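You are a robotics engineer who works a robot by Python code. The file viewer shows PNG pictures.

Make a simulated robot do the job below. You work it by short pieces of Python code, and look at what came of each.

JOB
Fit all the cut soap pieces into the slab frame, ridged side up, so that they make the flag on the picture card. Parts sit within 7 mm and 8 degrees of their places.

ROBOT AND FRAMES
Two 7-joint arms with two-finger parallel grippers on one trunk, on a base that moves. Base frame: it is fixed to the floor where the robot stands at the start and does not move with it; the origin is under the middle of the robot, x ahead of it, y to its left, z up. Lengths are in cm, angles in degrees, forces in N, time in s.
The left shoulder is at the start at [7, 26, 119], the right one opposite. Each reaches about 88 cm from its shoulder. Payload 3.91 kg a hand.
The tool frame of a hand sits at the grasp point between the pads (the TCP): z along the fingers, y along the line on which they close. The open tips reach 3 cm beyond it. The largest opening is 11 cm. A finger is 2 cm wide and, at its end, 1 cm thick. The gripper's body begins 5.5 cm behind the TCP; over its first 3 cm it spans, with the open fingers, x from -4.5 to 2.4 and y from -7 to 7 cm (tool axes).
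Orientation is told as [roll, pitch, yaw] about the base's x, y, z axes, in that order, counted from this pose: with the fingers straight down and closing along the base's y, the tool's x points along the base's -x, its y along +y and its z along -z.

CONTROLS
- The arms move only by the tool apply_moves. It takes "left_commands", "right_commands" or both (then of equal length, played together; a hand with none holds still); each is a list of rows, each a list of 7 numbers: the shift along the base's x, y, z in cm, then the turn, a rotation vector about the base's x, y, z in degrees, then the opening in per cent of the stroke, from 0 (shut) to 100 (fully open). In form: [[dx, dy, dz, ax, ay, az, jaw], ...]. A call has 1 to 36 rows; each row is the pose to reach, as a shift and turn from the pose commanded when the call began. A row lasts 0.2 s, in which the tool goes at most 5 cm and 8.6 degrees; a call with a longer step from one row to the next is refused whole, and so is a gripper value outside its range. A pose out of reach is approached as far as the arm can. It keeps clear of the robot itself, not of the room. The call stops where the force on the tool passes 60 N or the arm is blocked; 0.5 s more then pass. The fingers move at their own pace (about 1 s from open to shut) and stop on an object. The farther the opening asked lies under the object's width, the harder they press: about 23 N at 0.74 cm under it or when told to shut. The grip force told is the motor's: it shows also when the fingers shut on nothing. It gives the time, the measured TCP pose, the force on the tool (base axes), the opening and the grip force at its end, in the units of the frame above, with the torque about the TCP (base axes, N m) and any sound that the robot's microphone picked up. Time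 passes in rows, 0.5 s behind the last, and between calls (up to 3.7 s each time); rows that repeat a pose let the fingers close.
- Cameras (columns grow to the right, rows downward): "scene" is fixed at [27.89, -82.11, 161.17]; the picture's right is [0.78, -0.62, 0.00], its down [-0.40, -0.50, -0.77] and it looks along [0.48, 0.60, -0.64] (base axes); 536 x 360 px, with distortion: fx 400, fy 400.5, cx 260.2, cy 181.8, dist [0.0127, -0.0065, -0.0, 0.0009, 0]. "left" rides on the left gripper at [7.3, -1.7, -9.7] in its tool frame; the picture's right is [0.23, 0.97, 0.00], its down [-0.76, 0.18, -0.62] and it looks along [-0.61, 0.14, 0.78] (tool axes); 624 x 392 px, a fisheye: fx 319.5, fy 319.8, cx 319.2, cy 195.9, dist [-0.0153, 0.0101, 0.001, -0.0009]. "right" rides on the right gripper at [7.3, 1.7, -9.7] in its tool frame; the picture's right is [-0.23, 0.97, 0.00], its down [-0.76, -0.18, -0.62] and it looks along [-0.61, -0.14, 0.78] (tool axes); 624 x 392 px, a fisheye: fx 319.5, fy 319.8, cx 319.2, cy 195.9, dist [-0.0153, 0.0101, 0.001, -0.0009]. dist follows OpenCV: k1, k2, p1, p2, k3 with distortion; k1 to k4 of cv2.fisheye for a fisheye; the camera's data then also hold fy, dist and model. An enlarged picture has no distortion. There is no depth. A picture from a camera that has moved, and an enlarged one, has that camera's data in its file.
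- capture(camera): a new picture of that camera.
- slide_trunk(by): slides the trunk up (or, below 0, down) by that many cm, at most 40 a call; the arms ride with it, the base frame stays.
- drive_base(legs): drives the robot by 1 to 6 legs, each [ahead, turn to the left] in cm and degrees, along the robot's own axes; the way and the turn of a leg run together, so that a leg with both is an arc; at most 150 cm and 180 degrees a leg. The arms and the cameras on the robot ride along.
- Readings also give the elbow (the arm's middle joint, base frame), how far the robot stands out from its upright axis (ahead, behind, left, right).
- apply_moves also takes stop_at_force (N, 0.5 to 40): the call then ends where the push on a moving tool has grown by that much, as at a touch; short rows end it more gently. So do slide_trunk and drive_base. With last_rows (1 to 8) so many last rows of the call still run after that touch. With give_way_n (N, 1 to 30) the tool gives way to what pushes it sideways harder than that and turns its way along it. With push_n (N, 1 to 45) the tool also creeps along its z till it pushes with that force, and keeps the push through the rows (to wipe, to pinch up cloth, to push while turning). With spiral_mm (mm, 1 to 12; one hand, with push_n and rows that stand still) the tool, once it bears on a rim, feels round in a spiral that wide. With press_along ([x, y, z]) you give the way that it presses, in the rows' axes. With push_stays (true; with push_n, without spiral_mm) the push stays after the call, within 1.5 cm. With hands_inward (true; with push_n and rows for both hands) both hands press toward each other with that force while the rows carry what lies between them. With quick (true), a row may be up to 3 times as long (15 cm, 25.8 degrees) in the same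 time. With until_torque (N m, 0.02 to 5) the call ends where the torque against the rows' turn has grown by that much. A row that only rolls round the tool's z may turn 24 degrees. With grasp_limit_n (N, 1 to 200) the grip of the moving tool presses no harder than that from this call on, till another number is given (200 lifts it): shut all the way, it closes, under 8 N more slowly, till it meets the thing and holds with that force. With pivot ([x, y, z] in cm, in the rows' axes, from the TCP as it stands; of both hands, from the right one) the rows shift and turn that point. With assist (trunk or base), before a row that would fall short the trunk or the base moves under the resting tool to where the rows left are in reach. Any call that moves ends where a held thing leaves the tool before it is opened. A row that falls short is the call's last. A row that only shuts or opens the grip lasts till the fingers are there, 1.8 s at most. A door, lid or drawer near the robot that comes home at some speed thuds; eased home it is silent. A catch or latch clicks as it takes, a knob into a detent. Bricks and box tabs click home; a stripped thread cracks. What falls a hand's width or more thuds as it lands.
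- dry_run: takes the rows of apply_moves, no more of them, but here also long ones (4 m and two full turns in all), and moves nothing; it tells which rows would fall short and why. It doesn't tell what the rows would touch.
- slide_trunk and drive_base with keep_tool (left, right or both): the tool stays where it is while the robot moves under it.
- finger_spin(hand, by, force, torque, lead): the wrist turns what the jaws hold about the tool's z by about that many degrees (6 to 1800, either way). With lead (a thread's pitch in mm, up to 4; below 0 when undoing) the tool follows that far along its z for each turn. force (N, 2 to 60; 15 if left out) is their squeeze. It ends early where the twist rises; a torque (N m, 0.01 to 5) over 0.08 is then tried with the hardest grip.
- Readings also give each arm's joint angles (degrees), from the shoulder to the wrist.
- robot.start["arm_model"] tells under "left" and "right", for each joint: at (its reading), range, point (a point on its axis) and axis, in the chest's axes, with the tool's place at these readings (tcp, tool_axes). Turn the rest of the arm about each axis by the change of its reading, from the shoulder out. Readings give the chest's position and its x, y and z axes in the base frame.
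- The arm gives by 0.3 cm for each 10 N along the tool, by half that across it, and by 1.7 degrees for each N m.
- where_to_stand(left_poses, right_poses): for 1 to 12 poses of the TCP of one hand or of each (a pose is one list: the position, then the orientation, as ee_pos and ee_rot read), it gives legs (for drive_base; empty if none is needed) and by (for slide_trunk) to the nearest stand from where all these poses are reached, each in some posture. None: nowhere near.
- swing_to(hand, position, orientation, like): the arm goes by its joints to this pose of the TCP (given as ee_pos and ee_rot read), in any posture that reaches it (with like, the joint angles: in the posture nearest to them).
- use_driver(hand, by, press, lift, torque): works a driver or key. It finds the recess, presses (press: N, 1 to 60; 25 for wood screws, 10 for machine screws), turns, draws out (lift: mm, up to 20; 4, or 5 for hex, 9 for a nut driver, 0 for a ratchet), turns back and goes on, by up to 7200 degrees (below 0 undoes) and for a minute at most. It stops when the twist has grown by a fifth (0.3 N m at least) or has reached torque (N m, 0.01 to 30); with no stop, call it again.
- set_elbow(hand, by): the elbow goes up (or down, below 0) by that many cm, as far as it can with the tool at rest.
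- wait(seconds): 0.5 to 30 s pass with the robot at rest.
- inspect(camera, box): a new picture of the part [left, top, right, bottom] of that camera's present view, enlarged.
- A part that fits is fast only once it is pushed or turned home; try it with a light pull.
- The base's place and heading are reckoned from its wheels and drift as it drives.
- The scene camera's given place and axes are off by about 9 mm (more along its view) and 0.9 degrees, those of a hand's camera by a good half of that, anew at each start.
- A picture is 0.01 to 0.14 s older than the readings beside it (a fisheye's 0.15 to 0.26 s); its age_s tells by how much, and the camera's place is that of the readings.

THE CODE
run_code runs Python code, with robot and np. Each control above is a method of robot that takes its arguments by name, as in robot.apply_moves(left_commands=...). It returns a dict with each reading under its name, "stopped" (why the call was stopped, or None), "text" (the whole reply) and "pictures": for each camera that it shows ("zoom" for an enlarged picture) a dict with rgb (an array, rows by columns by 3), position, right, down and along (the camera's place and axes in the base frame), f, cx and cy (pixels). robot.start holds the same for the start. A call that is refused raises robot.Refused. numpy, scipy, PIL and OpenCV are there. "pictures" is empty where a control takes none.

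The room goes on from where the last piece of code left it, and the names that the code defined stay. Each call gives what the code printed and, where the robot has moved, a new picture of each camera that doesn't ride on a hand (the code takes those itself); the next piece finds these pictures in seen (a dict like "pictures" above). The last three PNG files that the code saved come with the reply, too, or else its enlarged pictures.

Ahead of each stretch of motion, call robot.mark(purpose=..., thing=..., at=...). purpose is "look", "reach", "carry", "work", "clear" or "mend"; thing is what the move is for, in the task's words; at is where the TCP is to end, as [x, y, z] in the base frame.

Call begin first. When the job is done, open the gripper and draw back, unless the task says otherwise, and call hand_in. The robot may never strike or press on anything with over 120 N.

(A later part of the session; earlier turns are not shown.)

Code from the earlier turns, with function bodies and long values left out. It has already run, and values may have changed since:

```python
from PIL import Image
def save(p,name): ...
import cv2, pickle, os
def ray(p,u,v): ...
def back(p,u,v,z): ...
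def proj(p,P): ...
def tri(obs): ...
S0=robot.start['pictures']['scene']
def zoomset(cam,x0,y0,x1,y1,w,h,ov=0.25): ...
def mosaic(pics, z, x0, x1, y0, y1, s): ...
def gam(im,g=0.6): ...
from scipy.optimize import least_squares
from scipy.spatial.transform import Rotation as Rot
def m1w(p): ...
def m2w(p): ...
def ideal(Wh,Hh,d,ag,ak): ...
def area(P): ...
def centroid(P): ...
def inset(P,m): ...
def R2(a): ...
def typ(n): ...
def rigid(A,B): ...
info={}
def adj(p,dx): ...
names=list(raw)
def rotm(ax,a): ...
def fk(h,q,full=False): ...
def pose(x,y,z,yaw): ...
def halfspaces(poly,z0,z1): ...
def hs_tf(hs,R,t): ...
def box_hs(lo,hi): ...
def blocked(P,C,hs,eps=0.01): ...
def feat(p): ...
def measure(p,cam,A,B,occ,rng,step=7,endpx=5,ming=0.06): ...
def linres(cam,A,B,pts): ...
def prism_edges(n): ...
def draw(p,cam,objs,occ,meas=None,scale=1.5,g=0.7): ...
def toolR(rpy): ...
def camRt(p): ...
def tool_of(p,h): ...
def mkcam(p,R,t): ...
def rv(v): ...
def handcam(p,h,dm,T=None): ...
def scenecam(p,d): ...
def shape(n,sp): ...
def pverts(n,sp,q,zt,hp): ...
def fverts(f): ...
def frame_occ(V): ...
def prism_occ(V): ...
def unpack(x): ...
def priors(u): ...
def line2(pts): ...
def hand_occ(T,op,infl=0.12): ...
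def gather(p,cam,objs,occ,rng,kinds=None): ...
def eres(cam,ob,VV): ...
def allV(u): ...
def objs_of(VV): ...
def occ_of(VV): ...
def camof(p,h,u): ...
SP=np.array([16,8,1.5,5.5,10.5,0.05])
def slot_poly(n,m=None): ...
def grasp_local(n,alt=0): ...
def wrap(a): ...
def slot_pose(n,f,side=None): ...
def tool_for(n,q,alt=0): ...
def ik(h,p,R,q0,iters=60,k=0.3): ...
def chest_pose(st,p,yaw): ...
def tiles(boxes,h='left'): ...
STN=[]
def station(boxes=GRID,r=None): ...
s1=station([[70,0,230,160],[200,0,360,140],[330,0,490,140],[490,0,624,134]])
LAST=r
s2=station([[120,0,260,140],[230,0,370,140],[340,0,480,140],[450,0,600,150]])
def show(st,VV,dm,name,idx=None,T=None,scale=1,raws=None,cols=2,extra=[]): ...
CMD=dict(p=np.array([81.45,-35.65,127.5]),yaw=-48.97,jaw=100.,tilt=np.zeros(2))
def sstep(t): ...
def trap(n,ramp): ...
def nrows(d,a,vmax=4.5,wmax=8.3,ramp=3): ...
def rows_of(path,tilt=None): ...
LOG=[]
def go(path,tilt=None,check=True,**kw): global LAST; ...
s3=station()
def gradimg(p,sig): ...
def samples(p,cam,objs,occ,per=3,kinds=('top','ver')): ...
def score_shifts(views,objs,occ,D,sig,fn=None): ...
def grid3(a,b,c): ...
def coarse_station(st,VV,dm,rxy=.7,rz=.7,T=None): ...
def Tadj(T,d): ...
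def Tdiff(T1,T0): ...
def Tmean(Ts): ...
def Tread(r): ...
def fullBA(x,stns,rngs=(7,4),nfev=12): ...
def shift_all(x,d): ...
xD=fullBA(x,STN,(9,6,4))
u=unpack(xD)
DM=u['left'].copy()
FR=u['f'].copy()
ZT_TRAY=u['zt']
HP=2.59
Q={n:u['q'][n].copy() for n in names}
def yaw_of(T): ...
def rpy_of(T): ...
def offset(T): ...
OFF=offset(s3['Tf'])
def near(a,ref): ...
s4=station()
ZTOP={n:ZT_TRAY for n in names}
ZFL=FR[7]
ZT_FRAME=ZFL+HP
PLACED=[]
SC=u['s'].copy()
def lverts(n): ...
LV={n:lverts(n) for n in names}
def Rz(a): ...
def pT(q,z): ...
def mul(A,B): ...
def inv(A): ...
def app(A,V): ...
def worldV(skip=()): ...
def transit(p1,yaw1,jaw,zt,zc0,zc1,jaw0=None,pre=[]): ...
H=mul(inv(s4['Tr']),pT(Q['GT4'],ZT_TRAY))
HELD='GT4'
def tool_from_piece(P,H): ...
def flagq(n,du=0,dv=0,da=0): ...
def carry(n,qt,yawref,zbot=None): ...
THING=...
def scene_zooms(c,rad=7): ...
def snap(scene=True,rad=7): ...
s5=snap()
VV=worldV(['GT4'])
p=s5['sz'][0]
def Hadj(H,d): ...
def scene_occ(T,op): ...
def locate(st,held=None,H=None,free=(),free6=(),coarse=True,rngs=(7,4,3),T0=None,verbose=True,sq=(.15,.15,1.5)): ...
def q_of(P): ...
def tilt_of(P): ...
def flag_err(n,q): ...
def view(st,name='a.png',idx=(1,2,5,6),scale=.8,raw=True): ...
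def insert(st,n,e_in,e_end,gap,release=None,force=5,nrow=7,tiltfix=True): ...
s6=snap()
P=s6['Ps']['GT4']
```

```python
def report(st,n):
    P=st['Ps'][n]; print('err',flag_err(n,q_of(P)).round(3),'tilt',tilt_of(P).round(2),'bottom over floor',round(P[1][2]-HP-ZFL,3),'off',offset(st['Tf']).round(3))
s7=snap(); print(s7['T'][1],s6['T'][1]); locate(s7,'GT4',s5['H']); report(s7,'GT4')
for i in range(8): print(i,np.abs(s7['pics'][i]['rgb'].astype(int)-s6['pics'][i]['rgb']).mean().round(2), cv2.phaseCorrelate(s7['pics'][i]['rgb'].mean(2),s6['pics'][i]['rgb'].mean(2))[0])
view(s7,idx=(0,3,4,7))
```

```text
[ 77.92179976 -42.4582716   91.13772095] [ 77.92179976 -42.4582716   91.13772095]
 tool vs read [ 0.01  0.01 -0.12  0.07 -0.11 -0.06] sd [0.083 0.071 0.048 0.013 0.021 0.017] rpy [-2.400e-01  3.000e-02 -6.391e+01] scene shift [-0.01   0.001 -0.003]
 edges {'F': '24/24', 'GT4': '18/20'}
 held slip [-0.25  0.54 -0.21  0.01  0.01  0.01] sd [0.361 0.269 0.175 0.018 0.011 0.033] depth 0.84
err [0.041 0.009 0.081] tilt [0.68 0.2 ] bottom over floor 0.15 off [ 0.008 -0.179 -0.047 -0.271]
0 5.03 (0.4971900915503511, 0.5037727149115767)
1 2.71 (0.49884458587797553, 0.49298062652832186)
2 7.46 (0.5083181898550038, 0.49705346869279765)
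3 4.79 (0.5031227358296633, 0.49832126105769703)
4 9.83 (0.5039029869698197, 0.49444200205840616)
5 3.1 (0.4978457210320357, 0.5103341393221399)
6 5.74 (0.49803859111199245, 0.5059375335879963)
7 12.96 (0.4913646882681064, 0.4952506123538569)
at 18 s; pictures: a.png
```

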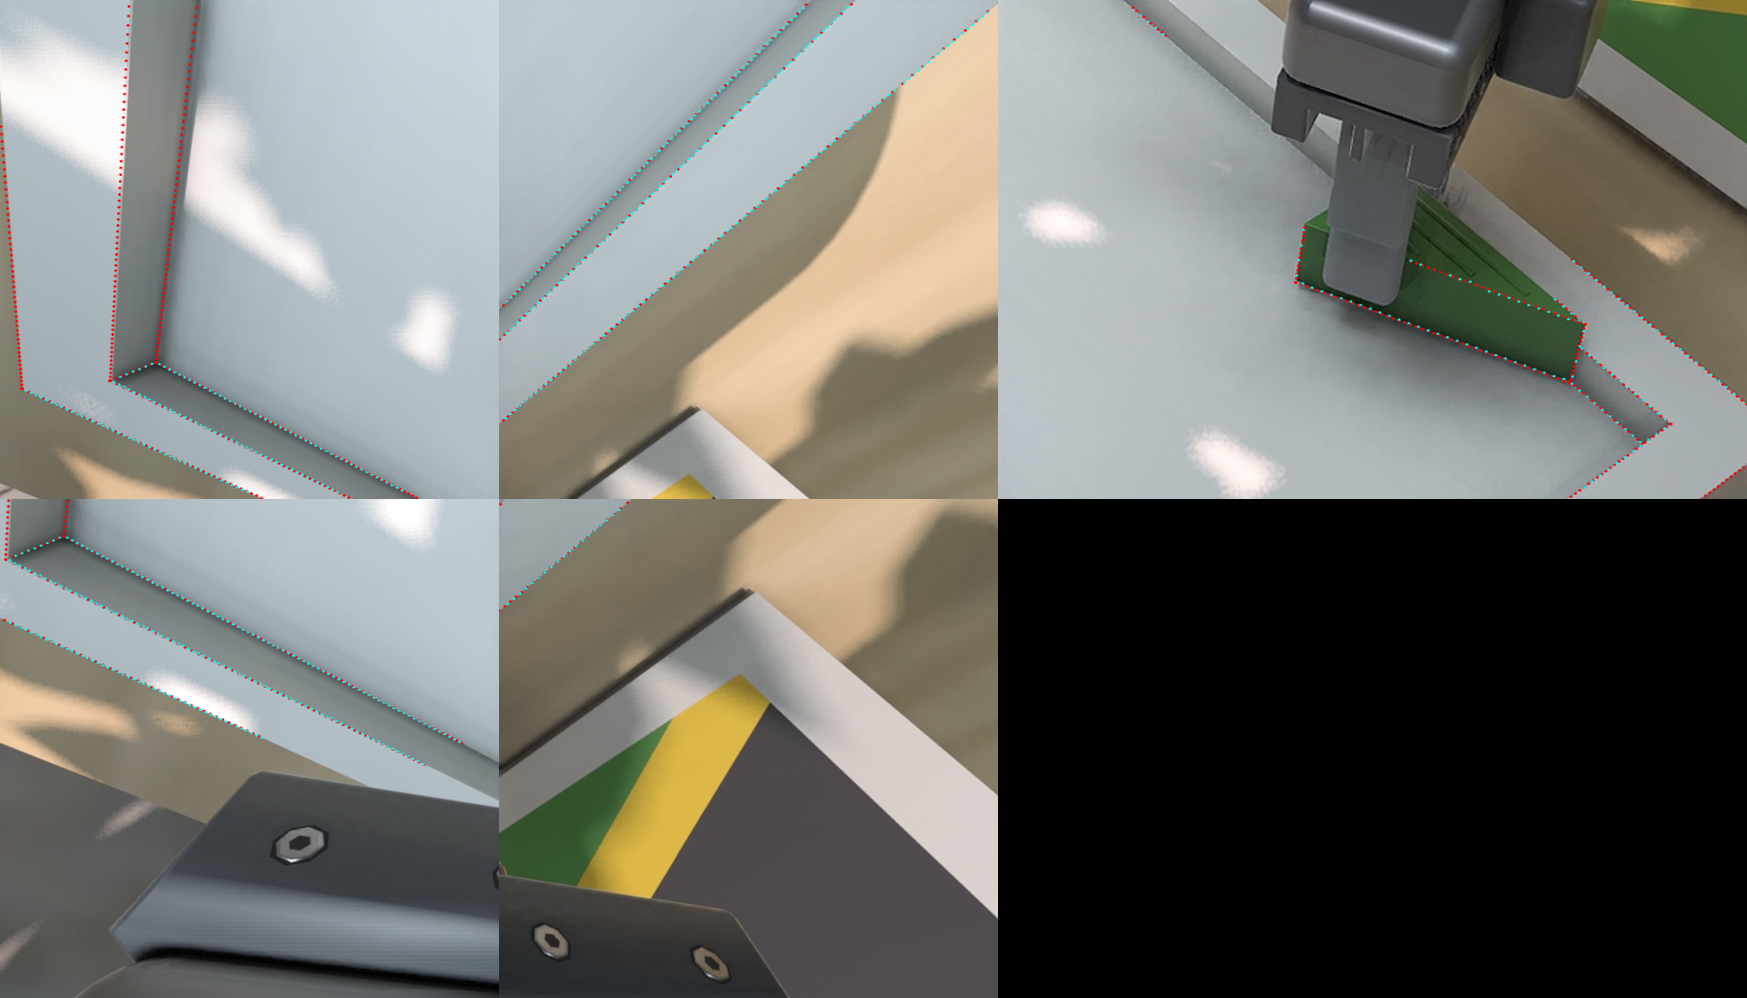

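```python
_measure=measure
def clipseg(p,cam,A,B,mg=-30):
    h,w=p['rgb'].shape[:2]; C=cam['position']; f=cam['f']; lo,hi=0.,1.
    for nrm in (cam['right']*f+cam['along']*(cam['cx']-mg),-cam['right']*f+cam['along']*(w-mg-cam['cx']),cam['down']*f+cam['along']*(cam['cy']-mg),-cam['down']*f+cam['along']*(h-mg-cam['cy'])):
        a=(A-C)@nrm; b=(B-C)@nrm
        if a<0 and b<0: return None
        if a<0: lo=max(lo,a/(a-b))
        if b<0: hi=min(hi,a/(a-b))
    if lo>=hi: return None
    return A+lo*(B-A),A+hi*(B-A)
def measure(p,cam,A,B,occ,rng,**kw):
    s=clipseg(p,cam,A,B)
    return None if s is None else _measure(p,cam,s[0],s[1],occ,rng,**kw)
def eres(cam,ob,VV):
    if not ob: return np.zeros(0)
    R=np.array([cam['right'],cam['down'],cam['along']]).T
    a=(np.array([VV[o[0]][o[1]] for o in ob])-cam['position'])@R; b=(np.array([VV[o[0]][o[2]] for o in ob])-cam['position'])@R
    l=np.cross(a,b); l/=np.hypot(l[:,0],l[:,1])[:,None]
    Qp=np.array([o[3] for o in ob]); w=np.array([o[4] for o in ob])
    return (((Qp[...,0]-cam['cx'])*l[:,None,0]+(Qp[...,1]-cam['cy'])*l[:,None,1]+cam['f']*l[:,None,2])*w[:,None]).ravel()
locate(s5,'GT4',H); 
P=s5['Ps']['GT4']; print(flag_err('GT4',q_of(P)).round(3),tilt_of(P).round(2),P[1][2]-HP-ZFL, s5['Tf'][1]-s5['cmd']['p'])
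locate(s7,'GT4',H); report(s7,'GT4')
for s in (s5,s7): s['gone']=['GT4']; s['xocc']=(lambda T,H_=s['H']:[hs_tf(prism_occ(LV['GT4']),*mul(T,H_))])
locate(s4,None,None); s4['gone']=['GT4']; s4['xocc']=s5['xocc']
STN=[s1,s2,s3,s4,s5,s7]
xE=fullBA(xD,STN,(5,4)); u=unpack(xE)
```

```text
tool vs read [ 0.13  0.01 -0.07 -0.11 -0.16 -0.17] sd [0.101 0.072 0.047 0.015 0.023 0.014] rpy [ -0.12   0.16 -63.75] scene shift [-0.006 -0.044 -0.009]
 edges {'F': '29/30', 'GT4': '20/20'}
 held slip [-0.15  0.    0.    0.01 -0.02 -0.08] sd [0.384 0.324 0.231 0.027 0.013 0.049] depth 0.84
[ 0.128 -0.179  0.042] [0.25 0.1 ] 2.299859160446374 [ 0.06183175 -0.12406438 -0.15143462]
 tool vs read [ 0.17  0.02 -0.06  0.04 -0.1  -0.02] sd [0.086 0.075 0.045 0.013 0.021 0.012] rpy [ -0.19   0.18 -63.85] scene shift [-0.011 -0.001 -0.002]
 edges {'F': '26/30', 'GT4': '19/20'}
 held slip [-0.4   0.53 -0.29 -0.01 -0.   -0.03] sd [0.364 0.27  0.176 0.017 0.011 0.031] depth 0.8
err [0.036 0.006 0.234] tilt [0.82 0.18] bottom over floor 0.147 off [-0.015 -0.163 -0.005 -0.206]
Traceback (most recent call last):
  File "code27", line 26, in <module>
    locate(s4,None,None); s4['gone']=['GT4']; s4['xocc']=s5['xocc']
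    ~~~~~~^^^^^^^^^^^^^^
  File "code24", line 26, in locate
    g=[gather(p,scenecam(p,sc),O,occ+so,max(3,rng*.7)) for p in st['sz']]; st['sob']=[a for a,b in g]; st['sraw']=[b for a,b in g]
                                                                ~~^^^^^^
KeyError: 'sz'
at 18 s; pictures: none, as the robot has not moved
```

```python
s4['sz']=[]; locate(s4,None,None); s4['gone']=['GT4']; s4['xocc']=s5['xocc']
STN=[s1,s2,s3,s4,s5,s7]
xE=fullBA(xD,STN,(5,4)); u=unpack(xE)
for s in (s5,s7):
    for i,(p,ob) in enumerate(zip(s['pics'],s['ob'])):
        r_=eres(handcam(p,'left',u['left'],s['Tf']),ob,allV(u)).reshape(-1,2)
        print(i,[(o[0],o[1],o[2],(rr/o[4]).round(1).tolist()) for o,rr in zip(ob,r_)])
```

```text
tool vs read [ 0.   -0.08 -0.04 -0.01 -0.03 -0.03] sd [0.033 0.07  0.018 0.006 0.005 0.006] rpy [ 5.0000e-02 -4.0000e-02 -1.4919e+02] scene shift [0. 0. 0.]
 edges {'KQ4': '12/16', 'GT4': '9/15', 'GT3': '7/9', 'F': '12/13'}
5 [59, 50, 66, 38, 27, 25] 0.25747180207409354
4 [61, 51, 66, 38, 27, 25] 0.25269863713541896
  st 0 [-0.021  0.018  0.077 -0.089  0.159  0.101]
  st 1 [ 0.    -0.016  0.066  0.032  0.006 -0.018]
  st 2 [ 0.009  0.02  -0.023  0.048 -0.006 -0.015]
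  st 3 [ 0.029  0.053 -0.015  0.006 -0.009  0.019]
  st 4 [ 0.041 -0.02  -0.034 -0.099 -0.08  -0.132]
  st 5 [ 0.053 -0.017 -0.018  0.055 -0.006  0.02 ]
s [-1.052  0.453  0.635 -0.727  0.169 -0.563]
left [ 0.293  0.083 -0.22   0.151  0.002 -0.065]
sp [15.996  7.998  1.499  5.498 10.511  0.049]
zt 88.038
hp 2.581
f [ 71.578 -35.996  -0.305  16.053   8.042   2.161  87.737  86.171  84.827]
pad [0.968 0.031 3.   ]
0 [('F', 1, 2, [0.2, 0.1]), ('F', 2, 3, [0.4, 0.3]), ('F', 5, 6, [-0.2, -0.2]), ('F', 6, 7, [0.7, 0.9]), ('F', 2, 6, [-0.9, -0.9]), ('F', 9, 10, [-0.3, -0.2]), ('F', 10, 11, [-0.3, -0.5])]
1 [('F', 5, 6, [-0.5, -0.5])]
2 [('F', 0, 1, [0.1, -0.1]), ('F', 4, 5, [0.1, 0.4]), ('F', 8, 9, [0.1, 0.1])]
3 [('F', 0, 1, [0.2, 0.1]), ('F', 4, 5, [-0.1, 0.1]), ('F', 8, 9, [-0.4, 0.0])]
4 [('F', 1, 2, [0.2, 0.2]), ('F', 2, 3, [0.7, 0.8]), ('F', 5, 6, [-0.2, -0.1]), ('F', 2, 6, [-1.1, -1.0]), ('F', 9, 10, [-0.4, -0.3])]
5 [('F', 1, 2, [0.5, 0.5]), ('F', 5, 6, [-0.2, -0.2]), ('F', 8, 9, [-0.0, 0.0]), ('F', 9, 10, [-0.3, -0.4])]
6 [('F', 0, 1, [0.2, -0.0]), ('F', 4, 5, [-2.5, -0.7]), ('F', 8, 9, [-0.1, -0.2])]
7 [('F', 8, 9, [0.0, 0.0])]
0 [('F', 1, 2, [0.2, 0.2]), ('F', 2, 3, [0.6, 0.2]), ('F', 5, 6, [-0.2, -0.2]), ('F', 6, 7, [0.7, 0.8]), ('F', 2, 6, [-1.1, -1.0]), ('F', 9, 10, [-0.4, -0.3]), ('F', 10, 11, [-0.5, -0.8])]
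1 []
2 [('F', 0, 1, [0.3, 0.1]), ('F', 4, 5, [0.1, 0.6]), ('F', 8, 9, [0.0, -0.1])]
3 [('F', 0, 1, [0.3, 0.2]), ('F', 4, 5, [-0.2, 0.1]), ('F', 8, 9, [-0.4, -0.0])]
4 [('F', 1, 2, [0.3, 0.3]), ('F', 2, 3, [0.8, 1.0]), ('F', 5, 6, [-0.3, -0.2]), ('F', 6, 7, [0.6, 0.7]), ('F', 2, 6, [-0.5, -1.2]), ('F', 9, 10, [-0.5, -0.4])]
5 [('F', 5, 6, [-0.2, -0.3]), ('F', 8, 9, [0.1, 0.1])]
6 [('F', 0, 1, [0.1, -0.0]), ('F', 4, 5, [0.6, 0.6]), ('F', 8, 9, [-0.3, -0.1])]
7 [('F', 8, 9, [-0.1, -0.1])]
at 18 s; pictures: none, as the robot has not moved
```

```python
DM=u['left'].copy(); FR=u['f'].copy(); FR[3:5]=16.05,8.05; FR[5]=2.16; ZT_TRAY=u['zt']; HP=2.585; SC=u['s'].copy()
Q={n:u['q'][n].copy() for n in names}; ZTOP={n:ZT_TRAY for n in names}; ZFL=FR[7]; ZT_FRAME=ZFL+HP; LV={n:lverts(n) for n in names}
locate(s7,'GT4',H); report(s7,'GT4')
def sep(A,B):
    best=-1e9
    for P,O in((A,B),(B,A)):
        N,c=halfspaces(P,0,1); N=N[:-2,:2]; c=c[:-2]; best=max(best,((O@N.T).min(0)-c).max())
    return best
def poly(n,q=None): q=Q[n] if q is None else q; return LV[n][:len(LV[n])//2,:2]@R2(q[2]).T+q[:2]
def finger_polys(xy,yaw,op,op0=None):
    o0=op if op0 is None else op0
    return [np.array([(-1,sg*o0/2),(1,sg*o0/2),(1,sg*(op/2+1.05)),(-1,sg*(op/2+1.05))])@R2(yaw).T+xy for sg in(1,-1)]
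def finger_clear(n,xy,yaw,op,others,op0=None):
    return min([(round(sep(F,poly(m)),2),m) for F in finger_polys(xy,yaw,op,op0) for m in others if m!=n]+[(9,'-')])
def transit(p1,yaw1,jaw,zt,zc0,zc1,start=None,dnrate=1.1,pre=[]):
    p0=CMD['p'] if start is None else start[:3]; y0=CMD['yaw'] if start is None else start[3]; j0=CMD['jaw'] if start is None else start[4]
    zt=max(zt,p0[2],p1[2])
    nu=max(2,int(np.ceil((zt-p0[2])/1.4))); up=p0[2]+(zt-p0[2])*trap(nu,nu/2)
    i0=0 if p0[2]>=zc0 else int(np.argmax(up>=zc0-1e-6))+1
    nh=nrows(np.linalg.norm(p1[:2]-p0[:2]),yaw1-y0,vmax=4.4); hs=trap(nh,min(3,nh/2))
    nd=max(3,int(np.ceil((zt-p1[2])/dnrate))); dn=zt+(p1[2]-zt)*trap(nd,nd/2)
    k=min(int((dn>=zc1-1e-6).sum()),nd-1); N=max(i0+nh+nd-k,nu+nd)
    Z=np.full(N,float(zt)); Z[:nu]=up; Z[N-nd:]=dn
    Hs=np.ones(N); Hs[:i0]=0; Hs[i0:i0+nh]=hs
    return list(pre)+[np.r_[p0[:2]+(p1[:2]-p0[:2])*s,z,y0+(yaw1-y0)*s,j0+(jaw-j0)*min(1,s*2)] for s,z in zip(Hs,Z)]
OFFS=[]  # (x,y, offset4)
def note_off(st): OFFS.append(np.r_[st['cmd']['p'][:2],st['Tf'][1]-st['cmd']['p'],wrap(yaw_of(st['Tf'])-st['cmd']['yaw'])])
def off_at(xy):
    A=np.array(OFFS); w=1/(np.linalg.norm(A[:,:2]-xy[:2],axis=1)**2+25)**1.5*(0.93**np.arange(len(A))[::-1]); return (A[:,2:]*w[:,None]).sum(0)/w.sum()
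s4['cmd']=dict(p=LOG[1][0]['p'],yaw=LOG[1][0]['yaw']); note_off(s4); note_off(s7); print(np.round(OFFS,2))
def jaw_of(cm): return cm/11*100
ALT={}
def reach(n,yawref,depth=.8,pre=[],margin=1.5,close=True):
    global H,HELD
    a,ya=tool_for(n,Q[n],ALT.get(n,0)); ya=yawref+wrap(2*(ya-yawref))/2; w=grasp_local(n,ALT.get(n,0))[2]
    cl=finger_clear(n,a,ya,w+margin,[m for m in names if m not in PLACED]); print('pick',n,a.round(2),round(ya,1),'width',round(w,2),'finger clearance',cl)
    assert cl[0]>.35
    o=off_at(a); W=np.r_[a,ZT_TRAY+3-depth]; tgt=W-o[:3]
    path=transit(tgt,ya-o[3],jaw_of(w+margin),94.6,92.4,93.2,start=pre[-1] if len(pre) else None,dnrate=.95,pre=pre)
    if close: path+=[np.r_[path[-1][:4],0]]
    robot.mark(purpose='reach',thing=THING[typ(n)],at=[float(v) for v in W]); print('rows',len(path))
    tl=-CMD['tilt']; 
    if tl.any():
        rows=rows_of(path); raise RuntimeError('tilt')
    r=go(path,grasp_limit_n=12)
    H=mul(inv((toolR([0,0,ya]),W)),pT(Q[n],ZT_TRAY)); HELD=n
    return r
def let_go(n,st,shift=(0,0,0),extra=.7):
    p=CMD['p']+shift; w=LAST['left_opening']; path=[]
    if np.any(shift): path+=[np.r_[p,CMD['yaw'],0]]
    path+=[np.r_[p,CMD['yaw'],jaw_of(w+extra)]]
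    Q[n]=q_of(st['Ps'][n])+[shift[0],shift[1],0]; ZTOP[n]=ZT_FRAME; PLACED.append(n); return path
robot.mark(purpose='carry',thing=THING['GT'],at=[78.25,-42.55,90.95])
pre=let_go('GT4',s7,np.array([.11,0,-.11])); 
r=reach('GT1',-62,pre=pre)
```

```text
tool vs read [ 0.09 -0.01 -0.02  0.06 -0.    0.03] sd [0.067 0.067 0.039 0.011 0.018 0.011] rpy [ -0.2    0.09 -63.81] scene shift [-0.007  0.011  0.001]
 edges {'F': '29/29', 'GT4': '19/20'}
 held slip [-0.39  0.61 -0.31 -0.02 -0.   -0.01] sd [0.368 0.273 0.175 0.017 0.011 0.031] depth 0.77
err [0.017 0.002 0.228] tilt [0.82 0.2 ] bottom over floor 0.151 off [-0.003 -0.071  0.043 -0.172]
[[ 7.027e+01 -7.000e+00  5.000e-02  2.000e-02  5.000e-02 -1.900e-01]
 [ 7.813e+01 -4.243e+01 -0.000e+00 -7.000e-02  4.000e-02 -1.700e-01]]
pick GT1 [87.35 27.96] -62.5 width 3.24 finger clearance (np.float64(2.89), 'Y2')
rows 28
t 25.6 stopped None pos [87.24, 27.94, 90.19] rot [0.1, -0.1, -62.4] read-cmd [-0.06 -0.01  0.  ] -0.09 F [-0.3, -0.2, -0.3] open 3.17 grip 11.5 q [77.5, 100.7, -133.3, 83.5, -34.7, 7.8, 62.4] chest z 136.42
   >> left joints allow a turn about the tool's z of: [240.0, -140.0]
at 26 s; pictures: scene
```

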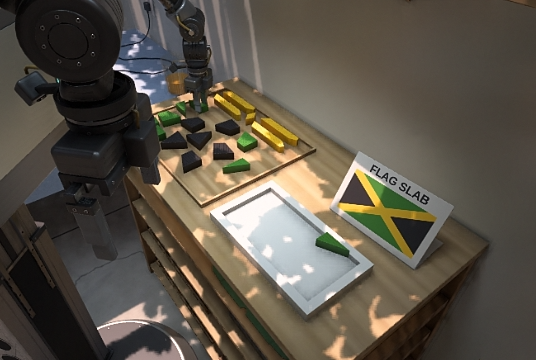

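```python
def survey(last=None,name='b.png',upd=True):
    Sc=scenecam(S0,SC); pts=np.vstack([app(pT(Q[n],ZTOP[n]),LV[n]) for n in PLACED]+[fverts(FR)[:8]]); uv=proj(Sc,pts)
    lo=uv.min(0)-3; hi=uv.max(0)+3
    zs=zoomset('scene',lo[0],lo[1],hi[0],hi[1],89,60,ov=.15)
    st=dict(pics=[],sz=zs,Tr=Tread(LAST),op=LAST['left_opening'])
    locate(st,None,None,free=[n for n in PLACED if n!=last],free6=[last] if last else [],coarse=False,verbose=False,rngs=(9,5,3),sq=(.05,.05,.6))
    nf=len(PLACED)-(1 if last else 0); x=st['x']; print('survey: scene shift',x[12:15].round(3),'F edges',(np.array(st['cnt']['F'])<1.5).sum(),len(st['cnt']['F']))
    if last:
        P=st['Ps'][last]; print('  last',last,'top vs level %.3f'%(P[1][2]-ZT_FRAME),'sd %.3f'%st['sd'][-1],'tilt',tilt_of(P).round(2))
        locate(st,None,None,free=PLACED,coarse=False,verbose=False,rngs=(9,5,3),sq=(.08,.08,1.))
    for n in PLACED:
        q=q_of(st['Ps'][n]); d=q-Q[n]; d[2]=wrap(d[2]); c=np.array(st['cnt'].get(n,[]))
        if n==last or np.abs(d[:2]).max()>.025 or abs(d[2])>.35: print('  ',n,'err',flag_err(n,q).round(3),'moved',d.round(3),'edges %d/%d'%((c<1.5).sum(),len(c)))
        if upd: Q[n]=q
    cams=[]
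    for p in zs: c=scenecam(p,st['sc']); c['rgb']=p['rgb']; cams.append(c)
    s=30; x0,x1,y0,y1=FR[0]-11.5,FR[0]+10,FR[1]-19,FR[1]+18
    im=gam(mosaic(cams,ZT_FRAME,x0,x1,y0,y1,s),.7).copy()
    for n in PLACED:
        for a in poly(n): cv2.circle(im,(int(((y1-a[1])*s-.5)*16),int(((x1-a[0])*s-.5)*16)),24,(255,0,0),-1,cv2.LINE_AA,4)
    Image.fromarray(im).save(name); return st
def grip_check(n,show_=False):
    global H
    st=snap(scene=False); locate(st,n,H,verbose=False); x=st['x']; H=st['H']; note_off(st); c=np.array(st['cnt'].get(n,[]))
    print('grip: slip',x[6:12].round(2),'depth %.2f'%(3-H[1][2]),'edges %d/%d'%((c<1.5).sum(),len(c)),'off',OFFS[-1][2:].round(2),'rpy',rpy_of(st['Tf']).round(2))
    if show_: view(st,'a.png',scale=.7)
    return st
g=grip_check('GT1',True); sv=survey('GT4')
```

```text
grip: slip [ 3.23  0.99  0.51 -0.07  0.07 -0.05] depth 0.85 edges 7/9 off [-0.09  0.03 -0.06 -0.1 ] rpy [ 1.000e-02 -2.100e-01 -6.241e+01]
survey: scene shift [0.002 0.006 0.   ] F edges 31 33
  last GT4 top vs level 0.157 sd 0.205 tilt [0.43 0.09]
   GT4 err [-0.104  0.077 -0.225] moved [-0.035  0.121 -0.454] edges 12/12
at 26 s; pictures: a.png, b.png
```

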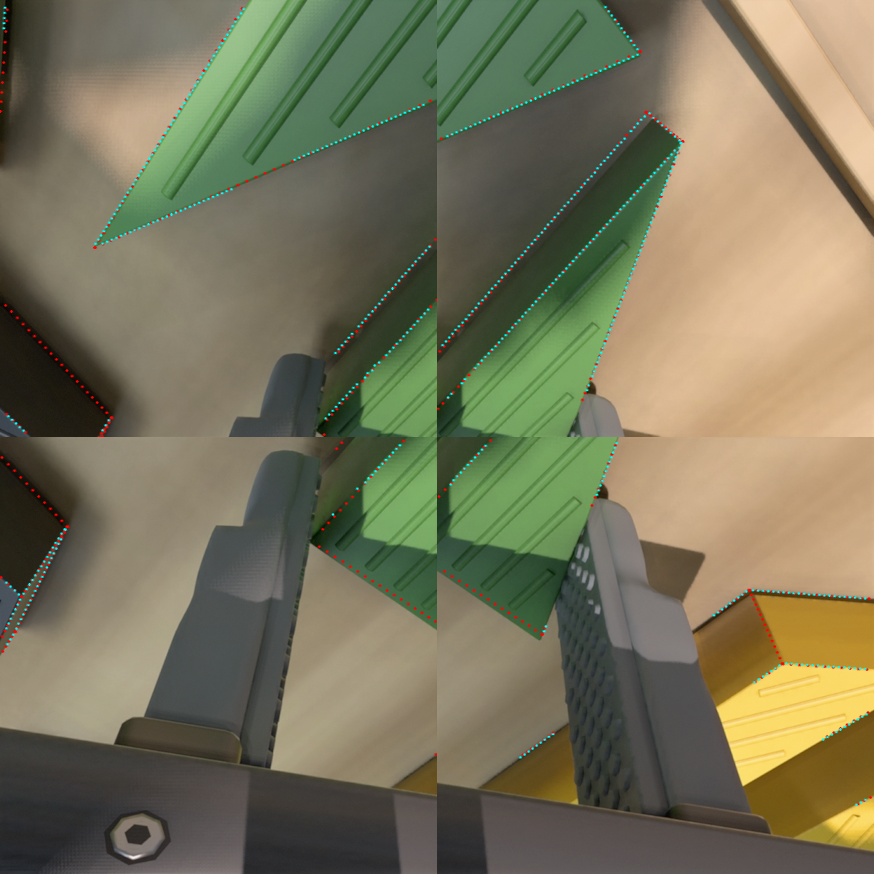

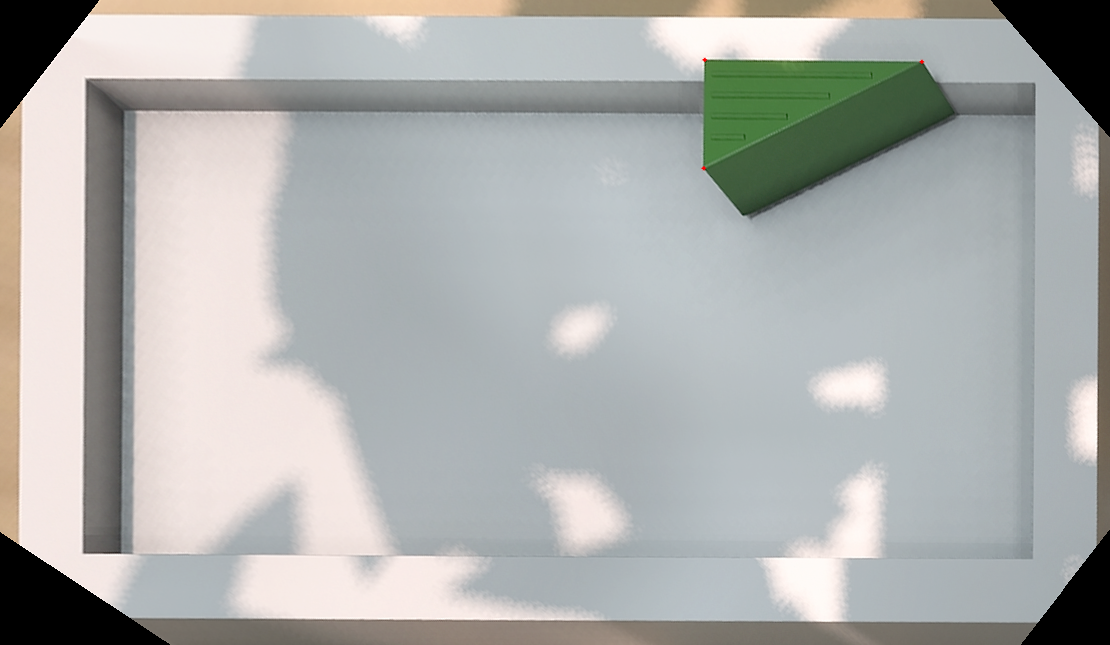

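```python
def coarse_piece(st,T,n,P,occ,r=.3,ra=2.,rz=0):
    V=app(P,LV[n]); O={n:(V,prism_edges(len(V)//2))}; oc=occ+[hs_tf(prism_occ(LV[n]),*P)]
    vs=[(p,handcam(p,'left',DM,T)) for p in st['pics']]; g=np.arange(-r,r+.001,.04)
    G=np.stack(np.meshgrid(g,g,np.arange(-ra,ra+.01,.5),np.arange(-rz,rz+.001,.08) if rz else [0.],indexing='ij'),-1).reshape(-1,4); c=P[1]
    def fn(X):
        a=np.radians(G[:,2])[:,None]; d=X-c
        return np.stack([c[0]+G[:,:1]+np.cos(a)*d[:,0]-np.sin(a)*d[:,1],c[1]+G[:,1:2]+np.sin(a)*d[:,0]+np.cos(a)*d[:,1],X[:,2]+G[:,3:4]],-1)
    sc=score_shifts(vs,O,oc+hand_occ(T,st['op']),None,2,fn)
    if np.ndim(sc)==0: return P
    sc=sc-.2*(G[:,0]**2+G[:,1]**2+G[:,3]**2)-.002*G[:,2]**2; b=G[sc.argmax()]
    return Rz(b[2])@P[0],P[1]+[b[0],b[1],b[3]]
def locate2(st,held,H,free=(),free6=(),verbose=True,tilt_sd=1.,**kw):
    locate(st,None if held is None else held,H,free=free,free6=free6,rngs=(7,),verbose=False,**kw); T=st['Tf']; H2=H
    if held:
        H2=mul(inv(T),coarse_piece(st,T,held,mul(T,H),occ_of(worldV([held]))))
    locate(st,held,H2,free=free,free6=free6,coarse=False,T0=T,rngs=(6,4,3),verbose=verbose,**kw)
    if held: st['slip']=Tdiff(st['H'],H)
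    return st
def grip_check(n,show_=False,st=None):
    global H
    st=st or snap(scene=False); locate2(st,n,H,verbose=False); H=st['H']; note_off(st); c=np.array(st['cnt'].get(n,[]))
    print('grip: slip',st['slip'].round(2),'depth %.2f'%(3-H[1][2]),'edges %d/%d'%((c<1.5).sum(),len(c)),'off',OFFS[-1][2:].round(2),'rpy',rpy_of(st['Tf']).round(2),'tilt',tilt_of(st['Ps'][n]).round(2),'top',round(st['Ps'][n][1][2]-ZT_TRAY,2))
    if show_: view(st,'a.png',scale=.7)
    return st
a,ya=tool_for('GT1',Q['GT1']); H=mul(inv((toolR([0,0,-62.5]),np.r_[a,ZT_TRAY+2.2])),pT(Q['GT1'],ZT_TRAY)); OFFS.pop()
g=grip_check('GT1',True,g)
```

```text
grip: slip [-0.44  0.6   0.33 -0.11  0.03 -0.16] depth 0.96 edges 9/12 off [-0.09  0.03 -0.06 -0.1 ] rpy [ 1.000e-02 -2.100e-01 -6.241e+01] tilt [ 0.55 -0.22] top 0.05
at 26 s; pictures: a.png
```

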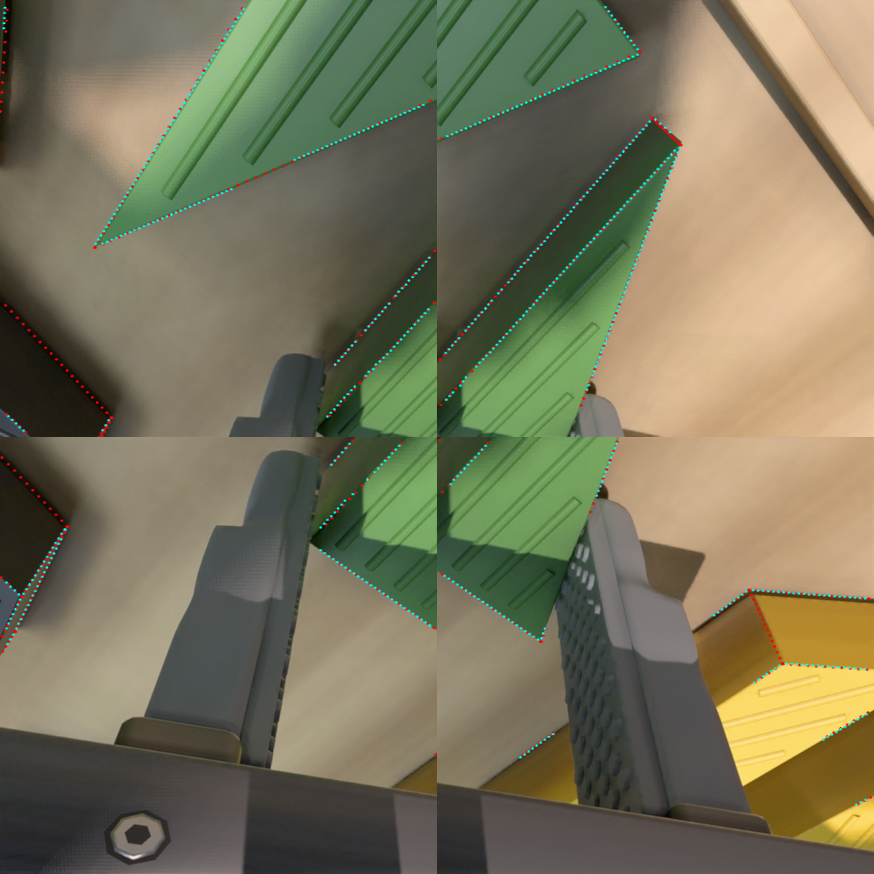

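```python
def carry(n,e,yawref,zbot=None,zt=None):
    zbot=ZT_FRAME+.55 if zbot is None else zbot; qt=flagq(n,*e)
    Hl=H; P0=mul((toolR([0,0,0]),np.zeros(3)),H); q0=q_of(P0)      # piece pose for tool yaw 0
    ya=near(qt[2]-q0[2],yawref); W=np.r_[qt[:2],zbot+HP]-Rz(ya)@P0[1]; o=off_at(W); tgt=W-o[:3]
    zt=zt or max(95.8,tgt[2]+1.9)
    path=transit(tgt,ya-o[3],0,zt,93.4,tgt[2]+1.55,dnrate=.45)
    robot.mark(purpose='carry',thing=THING[typ(n)],at=[float(v) for v in W-[0,0,zbot-ZFL]])
    print('carry',n,'rows',len(path),'to',tgt.round(2),round(ya,1)); return go(path)
def hover_fit(n,rad=7,show_=True):
    global H
    st=snap(rad=rad); locate2(st,n,H,free=PLACED,verbose=False,sq=(.04,.04,.4)); H=st['H']; note_off(st); x=st['x']
    print('hover: tool-read',x[:6].round(2),'slip',st['slip'].round(2),'depth %.2f'%(3-H[1][2]),'sd',st['sd'][6:12].round(2),'scene',x[12:15].round(2))
    print('  edges',{m:'%d/%d'%((np.array(v)<1.5).sum(),len(v)) for m,v in st['cnt'].items() if m in PLACED+[n,'F']})
    for k,m in enumerate(PLACED):
        d=x[15+3*k:18+3*k]; Q[m]=q_of(st['Ps'][m])
        if np.abs(d[:2]).max()>.025 or abs(d[2])>.3: print('  ',m,'moved',d.round(3),'err',flag_err(m,Q[m]).round(3))
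    report(st,n)
    if show_: view(st,'a.png',scale=.7)
    return st
r=carry('GT1',(0,-.1,0),-64,zbot=FR[6]+.6)
h=hover_fit('GT1')
```

```text
carry GT1 rows 24 to [ 65.04 -29.39  92.92] -63.4
t 30.6 stopped None pos [65.14, -29.46, 93.01] rot [0.1, -0.1, -63.2] read-cmd [ 0.1  -0.07  0.09] 0.04 F [-0.3, 0.0, -0.2] open 3.17 grip 10.9 q [78.7, 27.1, -111.1, 111.6, -68.9, -18.9, 158.5] chest z 136.13
   >> left joints allow a turn about the tool's z of: [340.0, -10.0]
hover: tool-read [-0.    0.14  0.04 -0.06  0.04  0.11] slip [-0.76 -0.02  0.08  0.03 -0.02 -0.01] depth 0.97 sd [0.45 0.6  0.18 0.02 0.01 0.03] scene [-0.01  0.01  0.01]
  edges {'F': '34/35', 'GT1': '12/12'}
err [ 0.078 -0.045  0.188] tilt [ 1.01 -0.82] bottom over floor 2.332 off [-0.007  0.023  0.199  0.077]
at 31 s; pictures: scene, a.png
```

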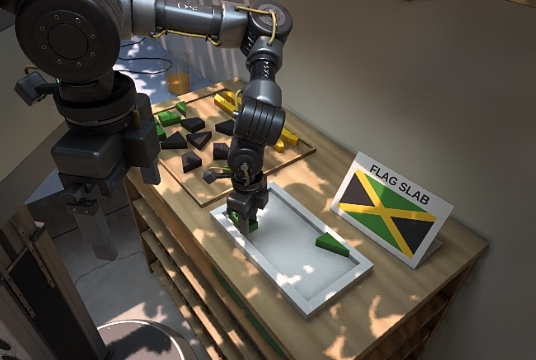

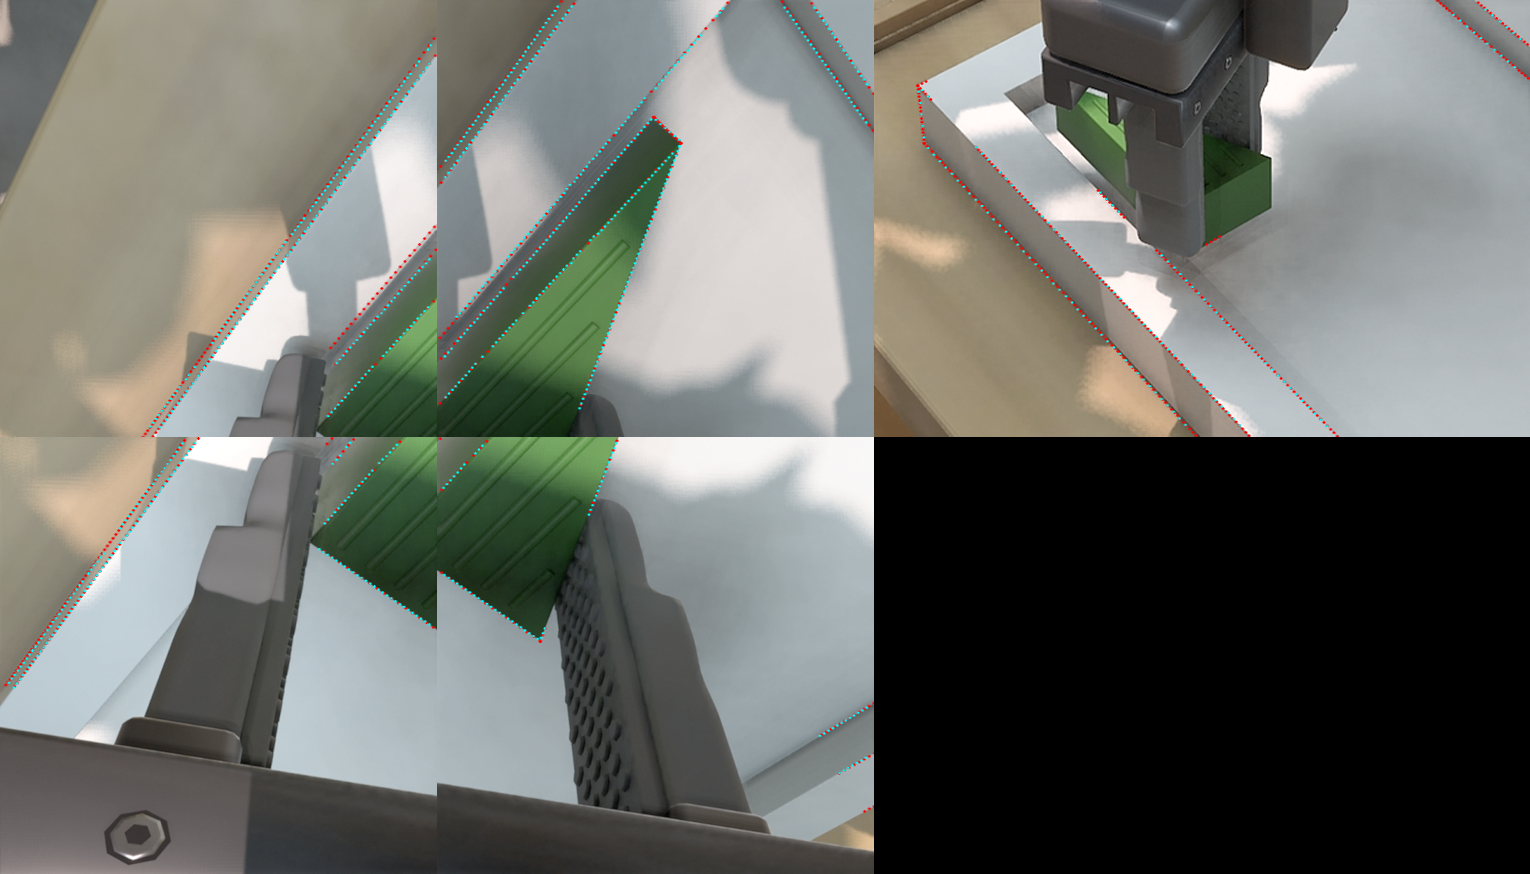

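```python
def scene_occ(T,op):
    o=hand_occ(T,op,.15)[:-1]
    return o+[hs_tf(b,*T) for b in(box_hs([-2.6,-7.1,-12],[2.6,7.1,-5.4]),box_hs([-4.8,-3.5,-13],[-2,3.5,-6.5]),box_hs([-4.5,-4.5,-32],[4.5,4.5,-11]),box_hs([4,-4.5,-14],[10,1.2,-8]))]
import inspect as _i
HS=np.array([.3,.3,.3,.04,.04,.03])
def locate(st,held=None,H=None,free=(),free6=(),coarse=True,rngs=(7,4,3),T0=None,verbose=True,sq=(.15,.15,1.5),hs=None):
    hs=HS if hs is None else np.array(hs)
    Tp=st['Tr']; T=T0 or Tp; free=list(free); free6=list(free6); skip=[held] if held else []
    if coarse:
        VV=worldV(skip); O=objs_of({n:V for n,V in VV.items() if n not in free6}); occ=occ_of(VV)+hand_occ(T,st['op'])
        if held: occ.append(hs_tf(prism_occ(LV[held]),*mul(T,H)))
        vs=[(p,handcam(p,'left',DM,T)) for p in st['pics']]
        g=np.arange(-.3,.301,.05); D=grid3(g,g,np.arange(-.24,.25,.08)); sc=score_shifts(vs,O,occ,D,2); sc=sc-.15*(D**2).sum(1); T=(T[0],T[1]-D[sc.argmax()])
    nf=len(free); x=np.r_[Tdiff(T,Tp),np.zeros(6+3+3*nf+6*len(free6))]; base=worldV(skip)
    def build(x):
        T=Tadj(Tp,x[:6]); VV=dict(base); Ps={}
        for k,n in enumerate(free): Ps[n]=pT(Q[n]+x[15+3*k:18+3*k],ZTOP[n])
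        for k,n in enumerate(free6): Ps[n]=Hadj(pT(Q[n],ZTOP[n]),x[15+3*nf+6*k:21+3*nf+6*k])
        if held: Ps[held]=mul(T,Hadj(H,x[6:12]))
        for n,P in Ps.items(): VV[n]=app(P,LV[n])
        return T,VV,Ps,SC+np.r_[0,0,0,x[12:15]]
    for rng in rngs:
        T,VV,Ps,sc=build(x); O=objs_of(VV)
        occ=[o for n,V in VV.items() for o in (frame_occ(V) if n=='F' else [hs_tf(prism_occ(LV[n]),*Ps[n])] if n in Ps else [prism_occ(V)])]
        ho=hand_occ(T,st['op']); so=scene_occ(T,st['op'])
        g=[gather(p,handcam(p,'left',DM,T),O,occ+ho,rng*1.3) for p in st['pics']]; st['ob']=[a for a,b in g]; st['raw']=[b for a,b in g]
        g=[gather(p,scenecam(p,sc),O,occ+so,max(3,rng*.7)) for p in st['sz']]; st['sob']=[a for a,b in g]; st['sraw']=[b for a,b in g]
        def res(x,split=False):
            T,VV,Ps,sc=build(x)
            pri=np.r_[x[:6]/[.1,.1,.15,.12,.12,.1],x[6:12]/hs,x[12:15]/[.03,.03,.02],x[15:15+3*nf]/np.tile(sq,nf),x[15+3*nf:]/np.tile([1,1,1.5,.15,.15,.1],len(free6))]
            a=[eres(handcam(p,'left',DM,T),ob,VV)*.5 for p,ob in zip(st['pics'],st['ob'])]; b=[eres(scenecam(p,sc),ob,VV)*.8 for p,ob in zip(st['sz'],st['sob'])]
            if split: return a,b
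            e=np.concatenate(a+b); e=np.sign(e)*1.2*np.sqrt(np.log1p((e/1.2)**2))
            return np.r_[pri,e]
        s=least_squares(res,x,max_nfev=15); x=s.x
    T,VV,Ps,sc=build(x); C=np.linalg.inv(s.jac.T@s.jac); sd=np.sqrt(np.diag(C)); a,b=res(x,True); cnt={}
    for obs,rs in list(zip(st['ob'],a))+list(zip(st['sob'],b)):
        for o,r_ in zip(obs,rs.reshape(-1,2)): cnt.setdefault(o[0],[]).append(np.abs(r_).max())
    st.update(Tf=T,VV=VV,Ps=Ps,sc=sc,occ=occ,x=x,sd=sd,cnt=cnt)
    if held: st['H']=Hadj(H,x[6:12])
    if verbose: print(' x',x.round(2),'edges',{n:'%d/%d'%((np.array(v)<1.5).sum(),len(v)) for n,v in cnt.items()})
    return st
def grip_check(n,show_=False,st=None):
    global H
    st=st or snap(scene=False); locate(st,n,H,rngs=(7,4),verbose=False,hs=[.01,.01,2,.2,.2,.2]); T=st['Tf']; q0=Q[n].copy()
    Q[n]=q_of(coarse_piece(st,T,n,pT(Q[n],ZT_TRAY),occ_of(worldV([n])),r=.32,ra=2.5))
    locate(st,free=[n],coarse=False,T0=T,rngs=(6,4,3),verbose=False); H=mul(inv(st['Tf']),st['Ps'][n]); note_off(st); c=np.array(st['cnt'].get(n,[]))
    Q[n]=q_of(st['Ps'][n]); d=Q[n]-q0; d[2]=wrap(d[2])
    print('grip: piece moved',d.round(2),'depth %.2f'%(3-H[1][2]),'edges %d/%d'%((c<1.5).sum(),len(c)),'off',OFFS[-1][2:].round(2),'rpy',rpy_of(st['Tf']).round(2))
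    if show_: view(st,'a.png',scale=.7)
    return st
def hover_fit(n,rad=7,show_=True,st=None):
    global H
    st=st or snap(rad=rad); locate(st,n,H,free=PLACED,verbose=False,sq=(.04,.04,.4)); c=np.array(st['cnt'].get(n,[9]))
    if (c<1.5).mean()<.75: print('  wide search'); locate2(st,n,H,free=PLACED,verbose=False,sq=(.04,.04,.4),hs=[1.5,1.5,1,.15,.15,.1])
    slip=Tdiff(st['H'],H); H=st['H']; note_off(st); x=st['x']
    print('hover: tool-read',x[:6].round(2),'slip',slip.round(2),'depth %.2f'%(3-H[1][2]),'scene',x[12:15].round(2))
    print('  edges',{m:'%d/%d'%((np.array(v)<1.5).sum(),len(v)) for m,v in st['cnt'].items() if m in PLACED+[n,'F']})
    for k,m in enumerate(PLACED):
        d=x[15+3*k:18+3*k]; Q[m]=q_of(st['Ps'][m])
        if np.abs(d[:2]).max()>.025 or abs(d[2])>.3: print('  ',m,'moved',d.round(3),'err',flag_err(m,Q[m]).round(3))
    report(st,n)
    if show_: view(st,'a.png',scale=.7)
    return st
OFFS.pop(); OFFS.pop()
g=grip_check('GT1',False,g); h=hover_fit('GT1',st=h)
```

```text
grip: piece moved [-0.04 -0.08 -0.43] depth 0.91 edges 8/11 off [-0.09  0.03 -0.06 -0.1 ] rpy [ 1.000e-02 -2.000e-01 -6.241e+01]
hover: tool-read [ 0.01  0.05  0.03 -0.06  0.05  0.08] slip [-0.39 -0.08  0.12  0.04 -0.02 -0.02] depth 0.93 scene [-0.  0.  0.]
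  edges {'F': '35/36', 'GT1': '15/16'}
err [ 0.081 -0.056 -0.073] tilt [ 0.25 -0.39] bottom over floor 2.262 off [-0.012  0.028  0.171  0.065]
at 31 s; pictures: a.png
```

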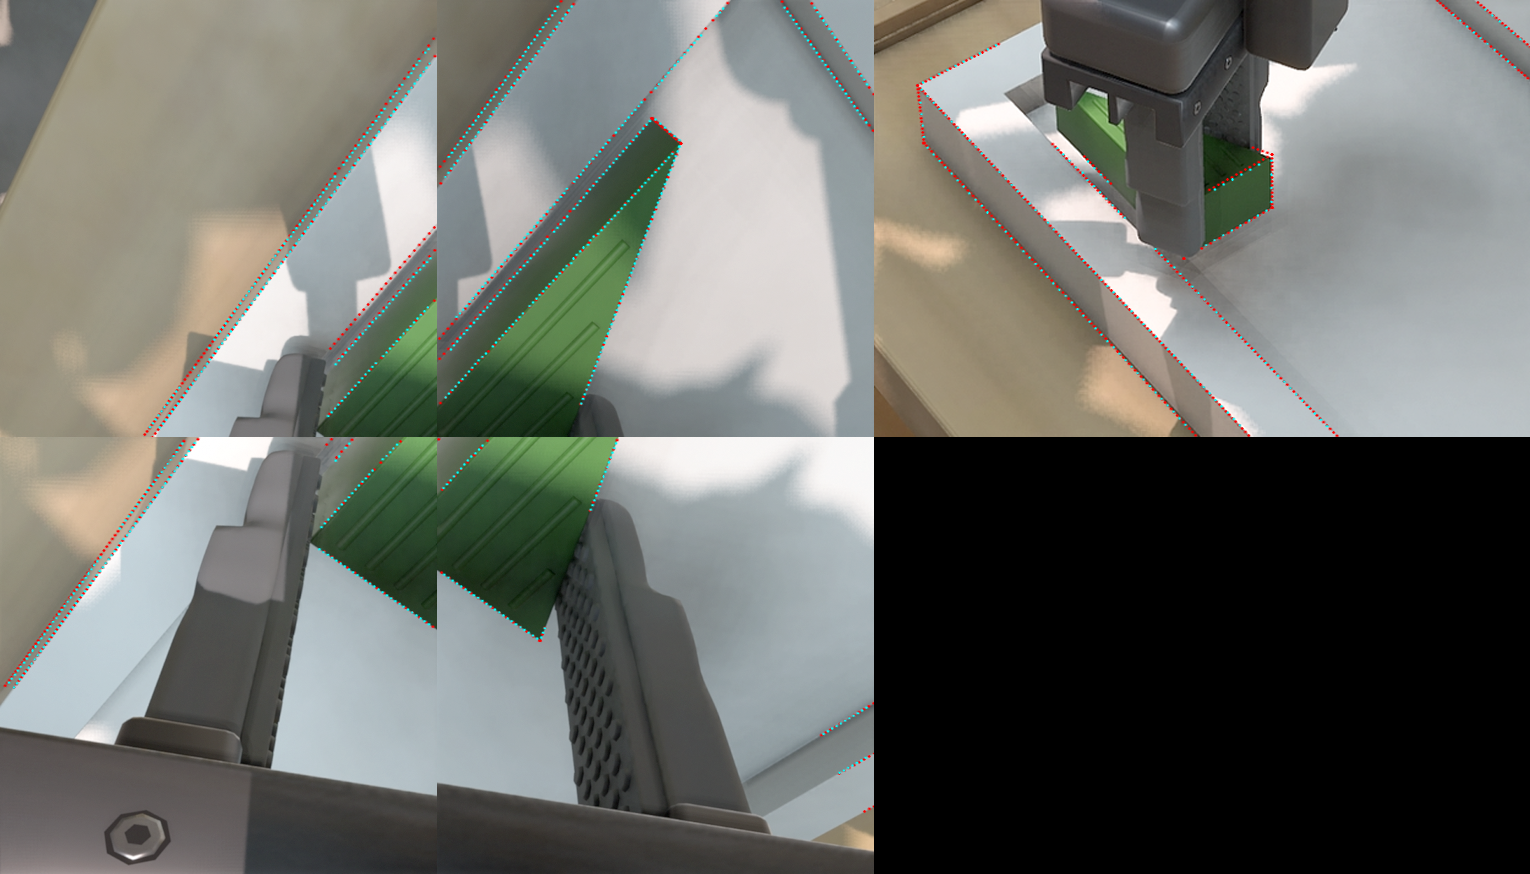

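```python
r=insert(h,'GT1',(.02,-.06,0),(.02,.1,0),.05,tiltfix=False)
e=hover_fit('GT1')
```

```text
insert: shift [-0.15 -0.06 -2.21] yaw 0.07 tilt [0. 0.]
t 32.6 stopped stopped in row 7 (left hand): the force on the tool changed by as much as was asked; the commanded pose now lies on the row's line, as far along as the tool got pos [65.01, -29.41, 91.03] rot [0.1, -0.1, -63.2] read-cmd [0.12 0.04 0.33] -0.04 F [-0.6, -0.2, -0.4] open 3.17 grip 11.1 q [76.4, 26.7, -111.5, 109.0, -67.3, -20.4, 156.2] chest z 136.13
   >> left joints allow a turn about the tool's z of: [330.0, -20.0]
   >> stopped in row 7 (left hand): the force on the tool changed by as much as was asked; the commanded pose now lies on the row's line, as far along as the tool got
hover: tool-read [ 0.02  0.03 -0.04 -0.15  0.03 -0.01] slip [ 0.01  0.14 -0.01 -0.   -0.   -0.01] depth 0.94 scene [-0. -0. -0.]
  edges {'F': '34/35', 'GT1': '11/12'}
err [ 0.035  0.074 -0.158] tilt [ 0.41 -0.27] bottom over floor 0.183 off [ 0.012  0.041  0.292 -0.106]
at 33 s; pictures: scene, a.png
```

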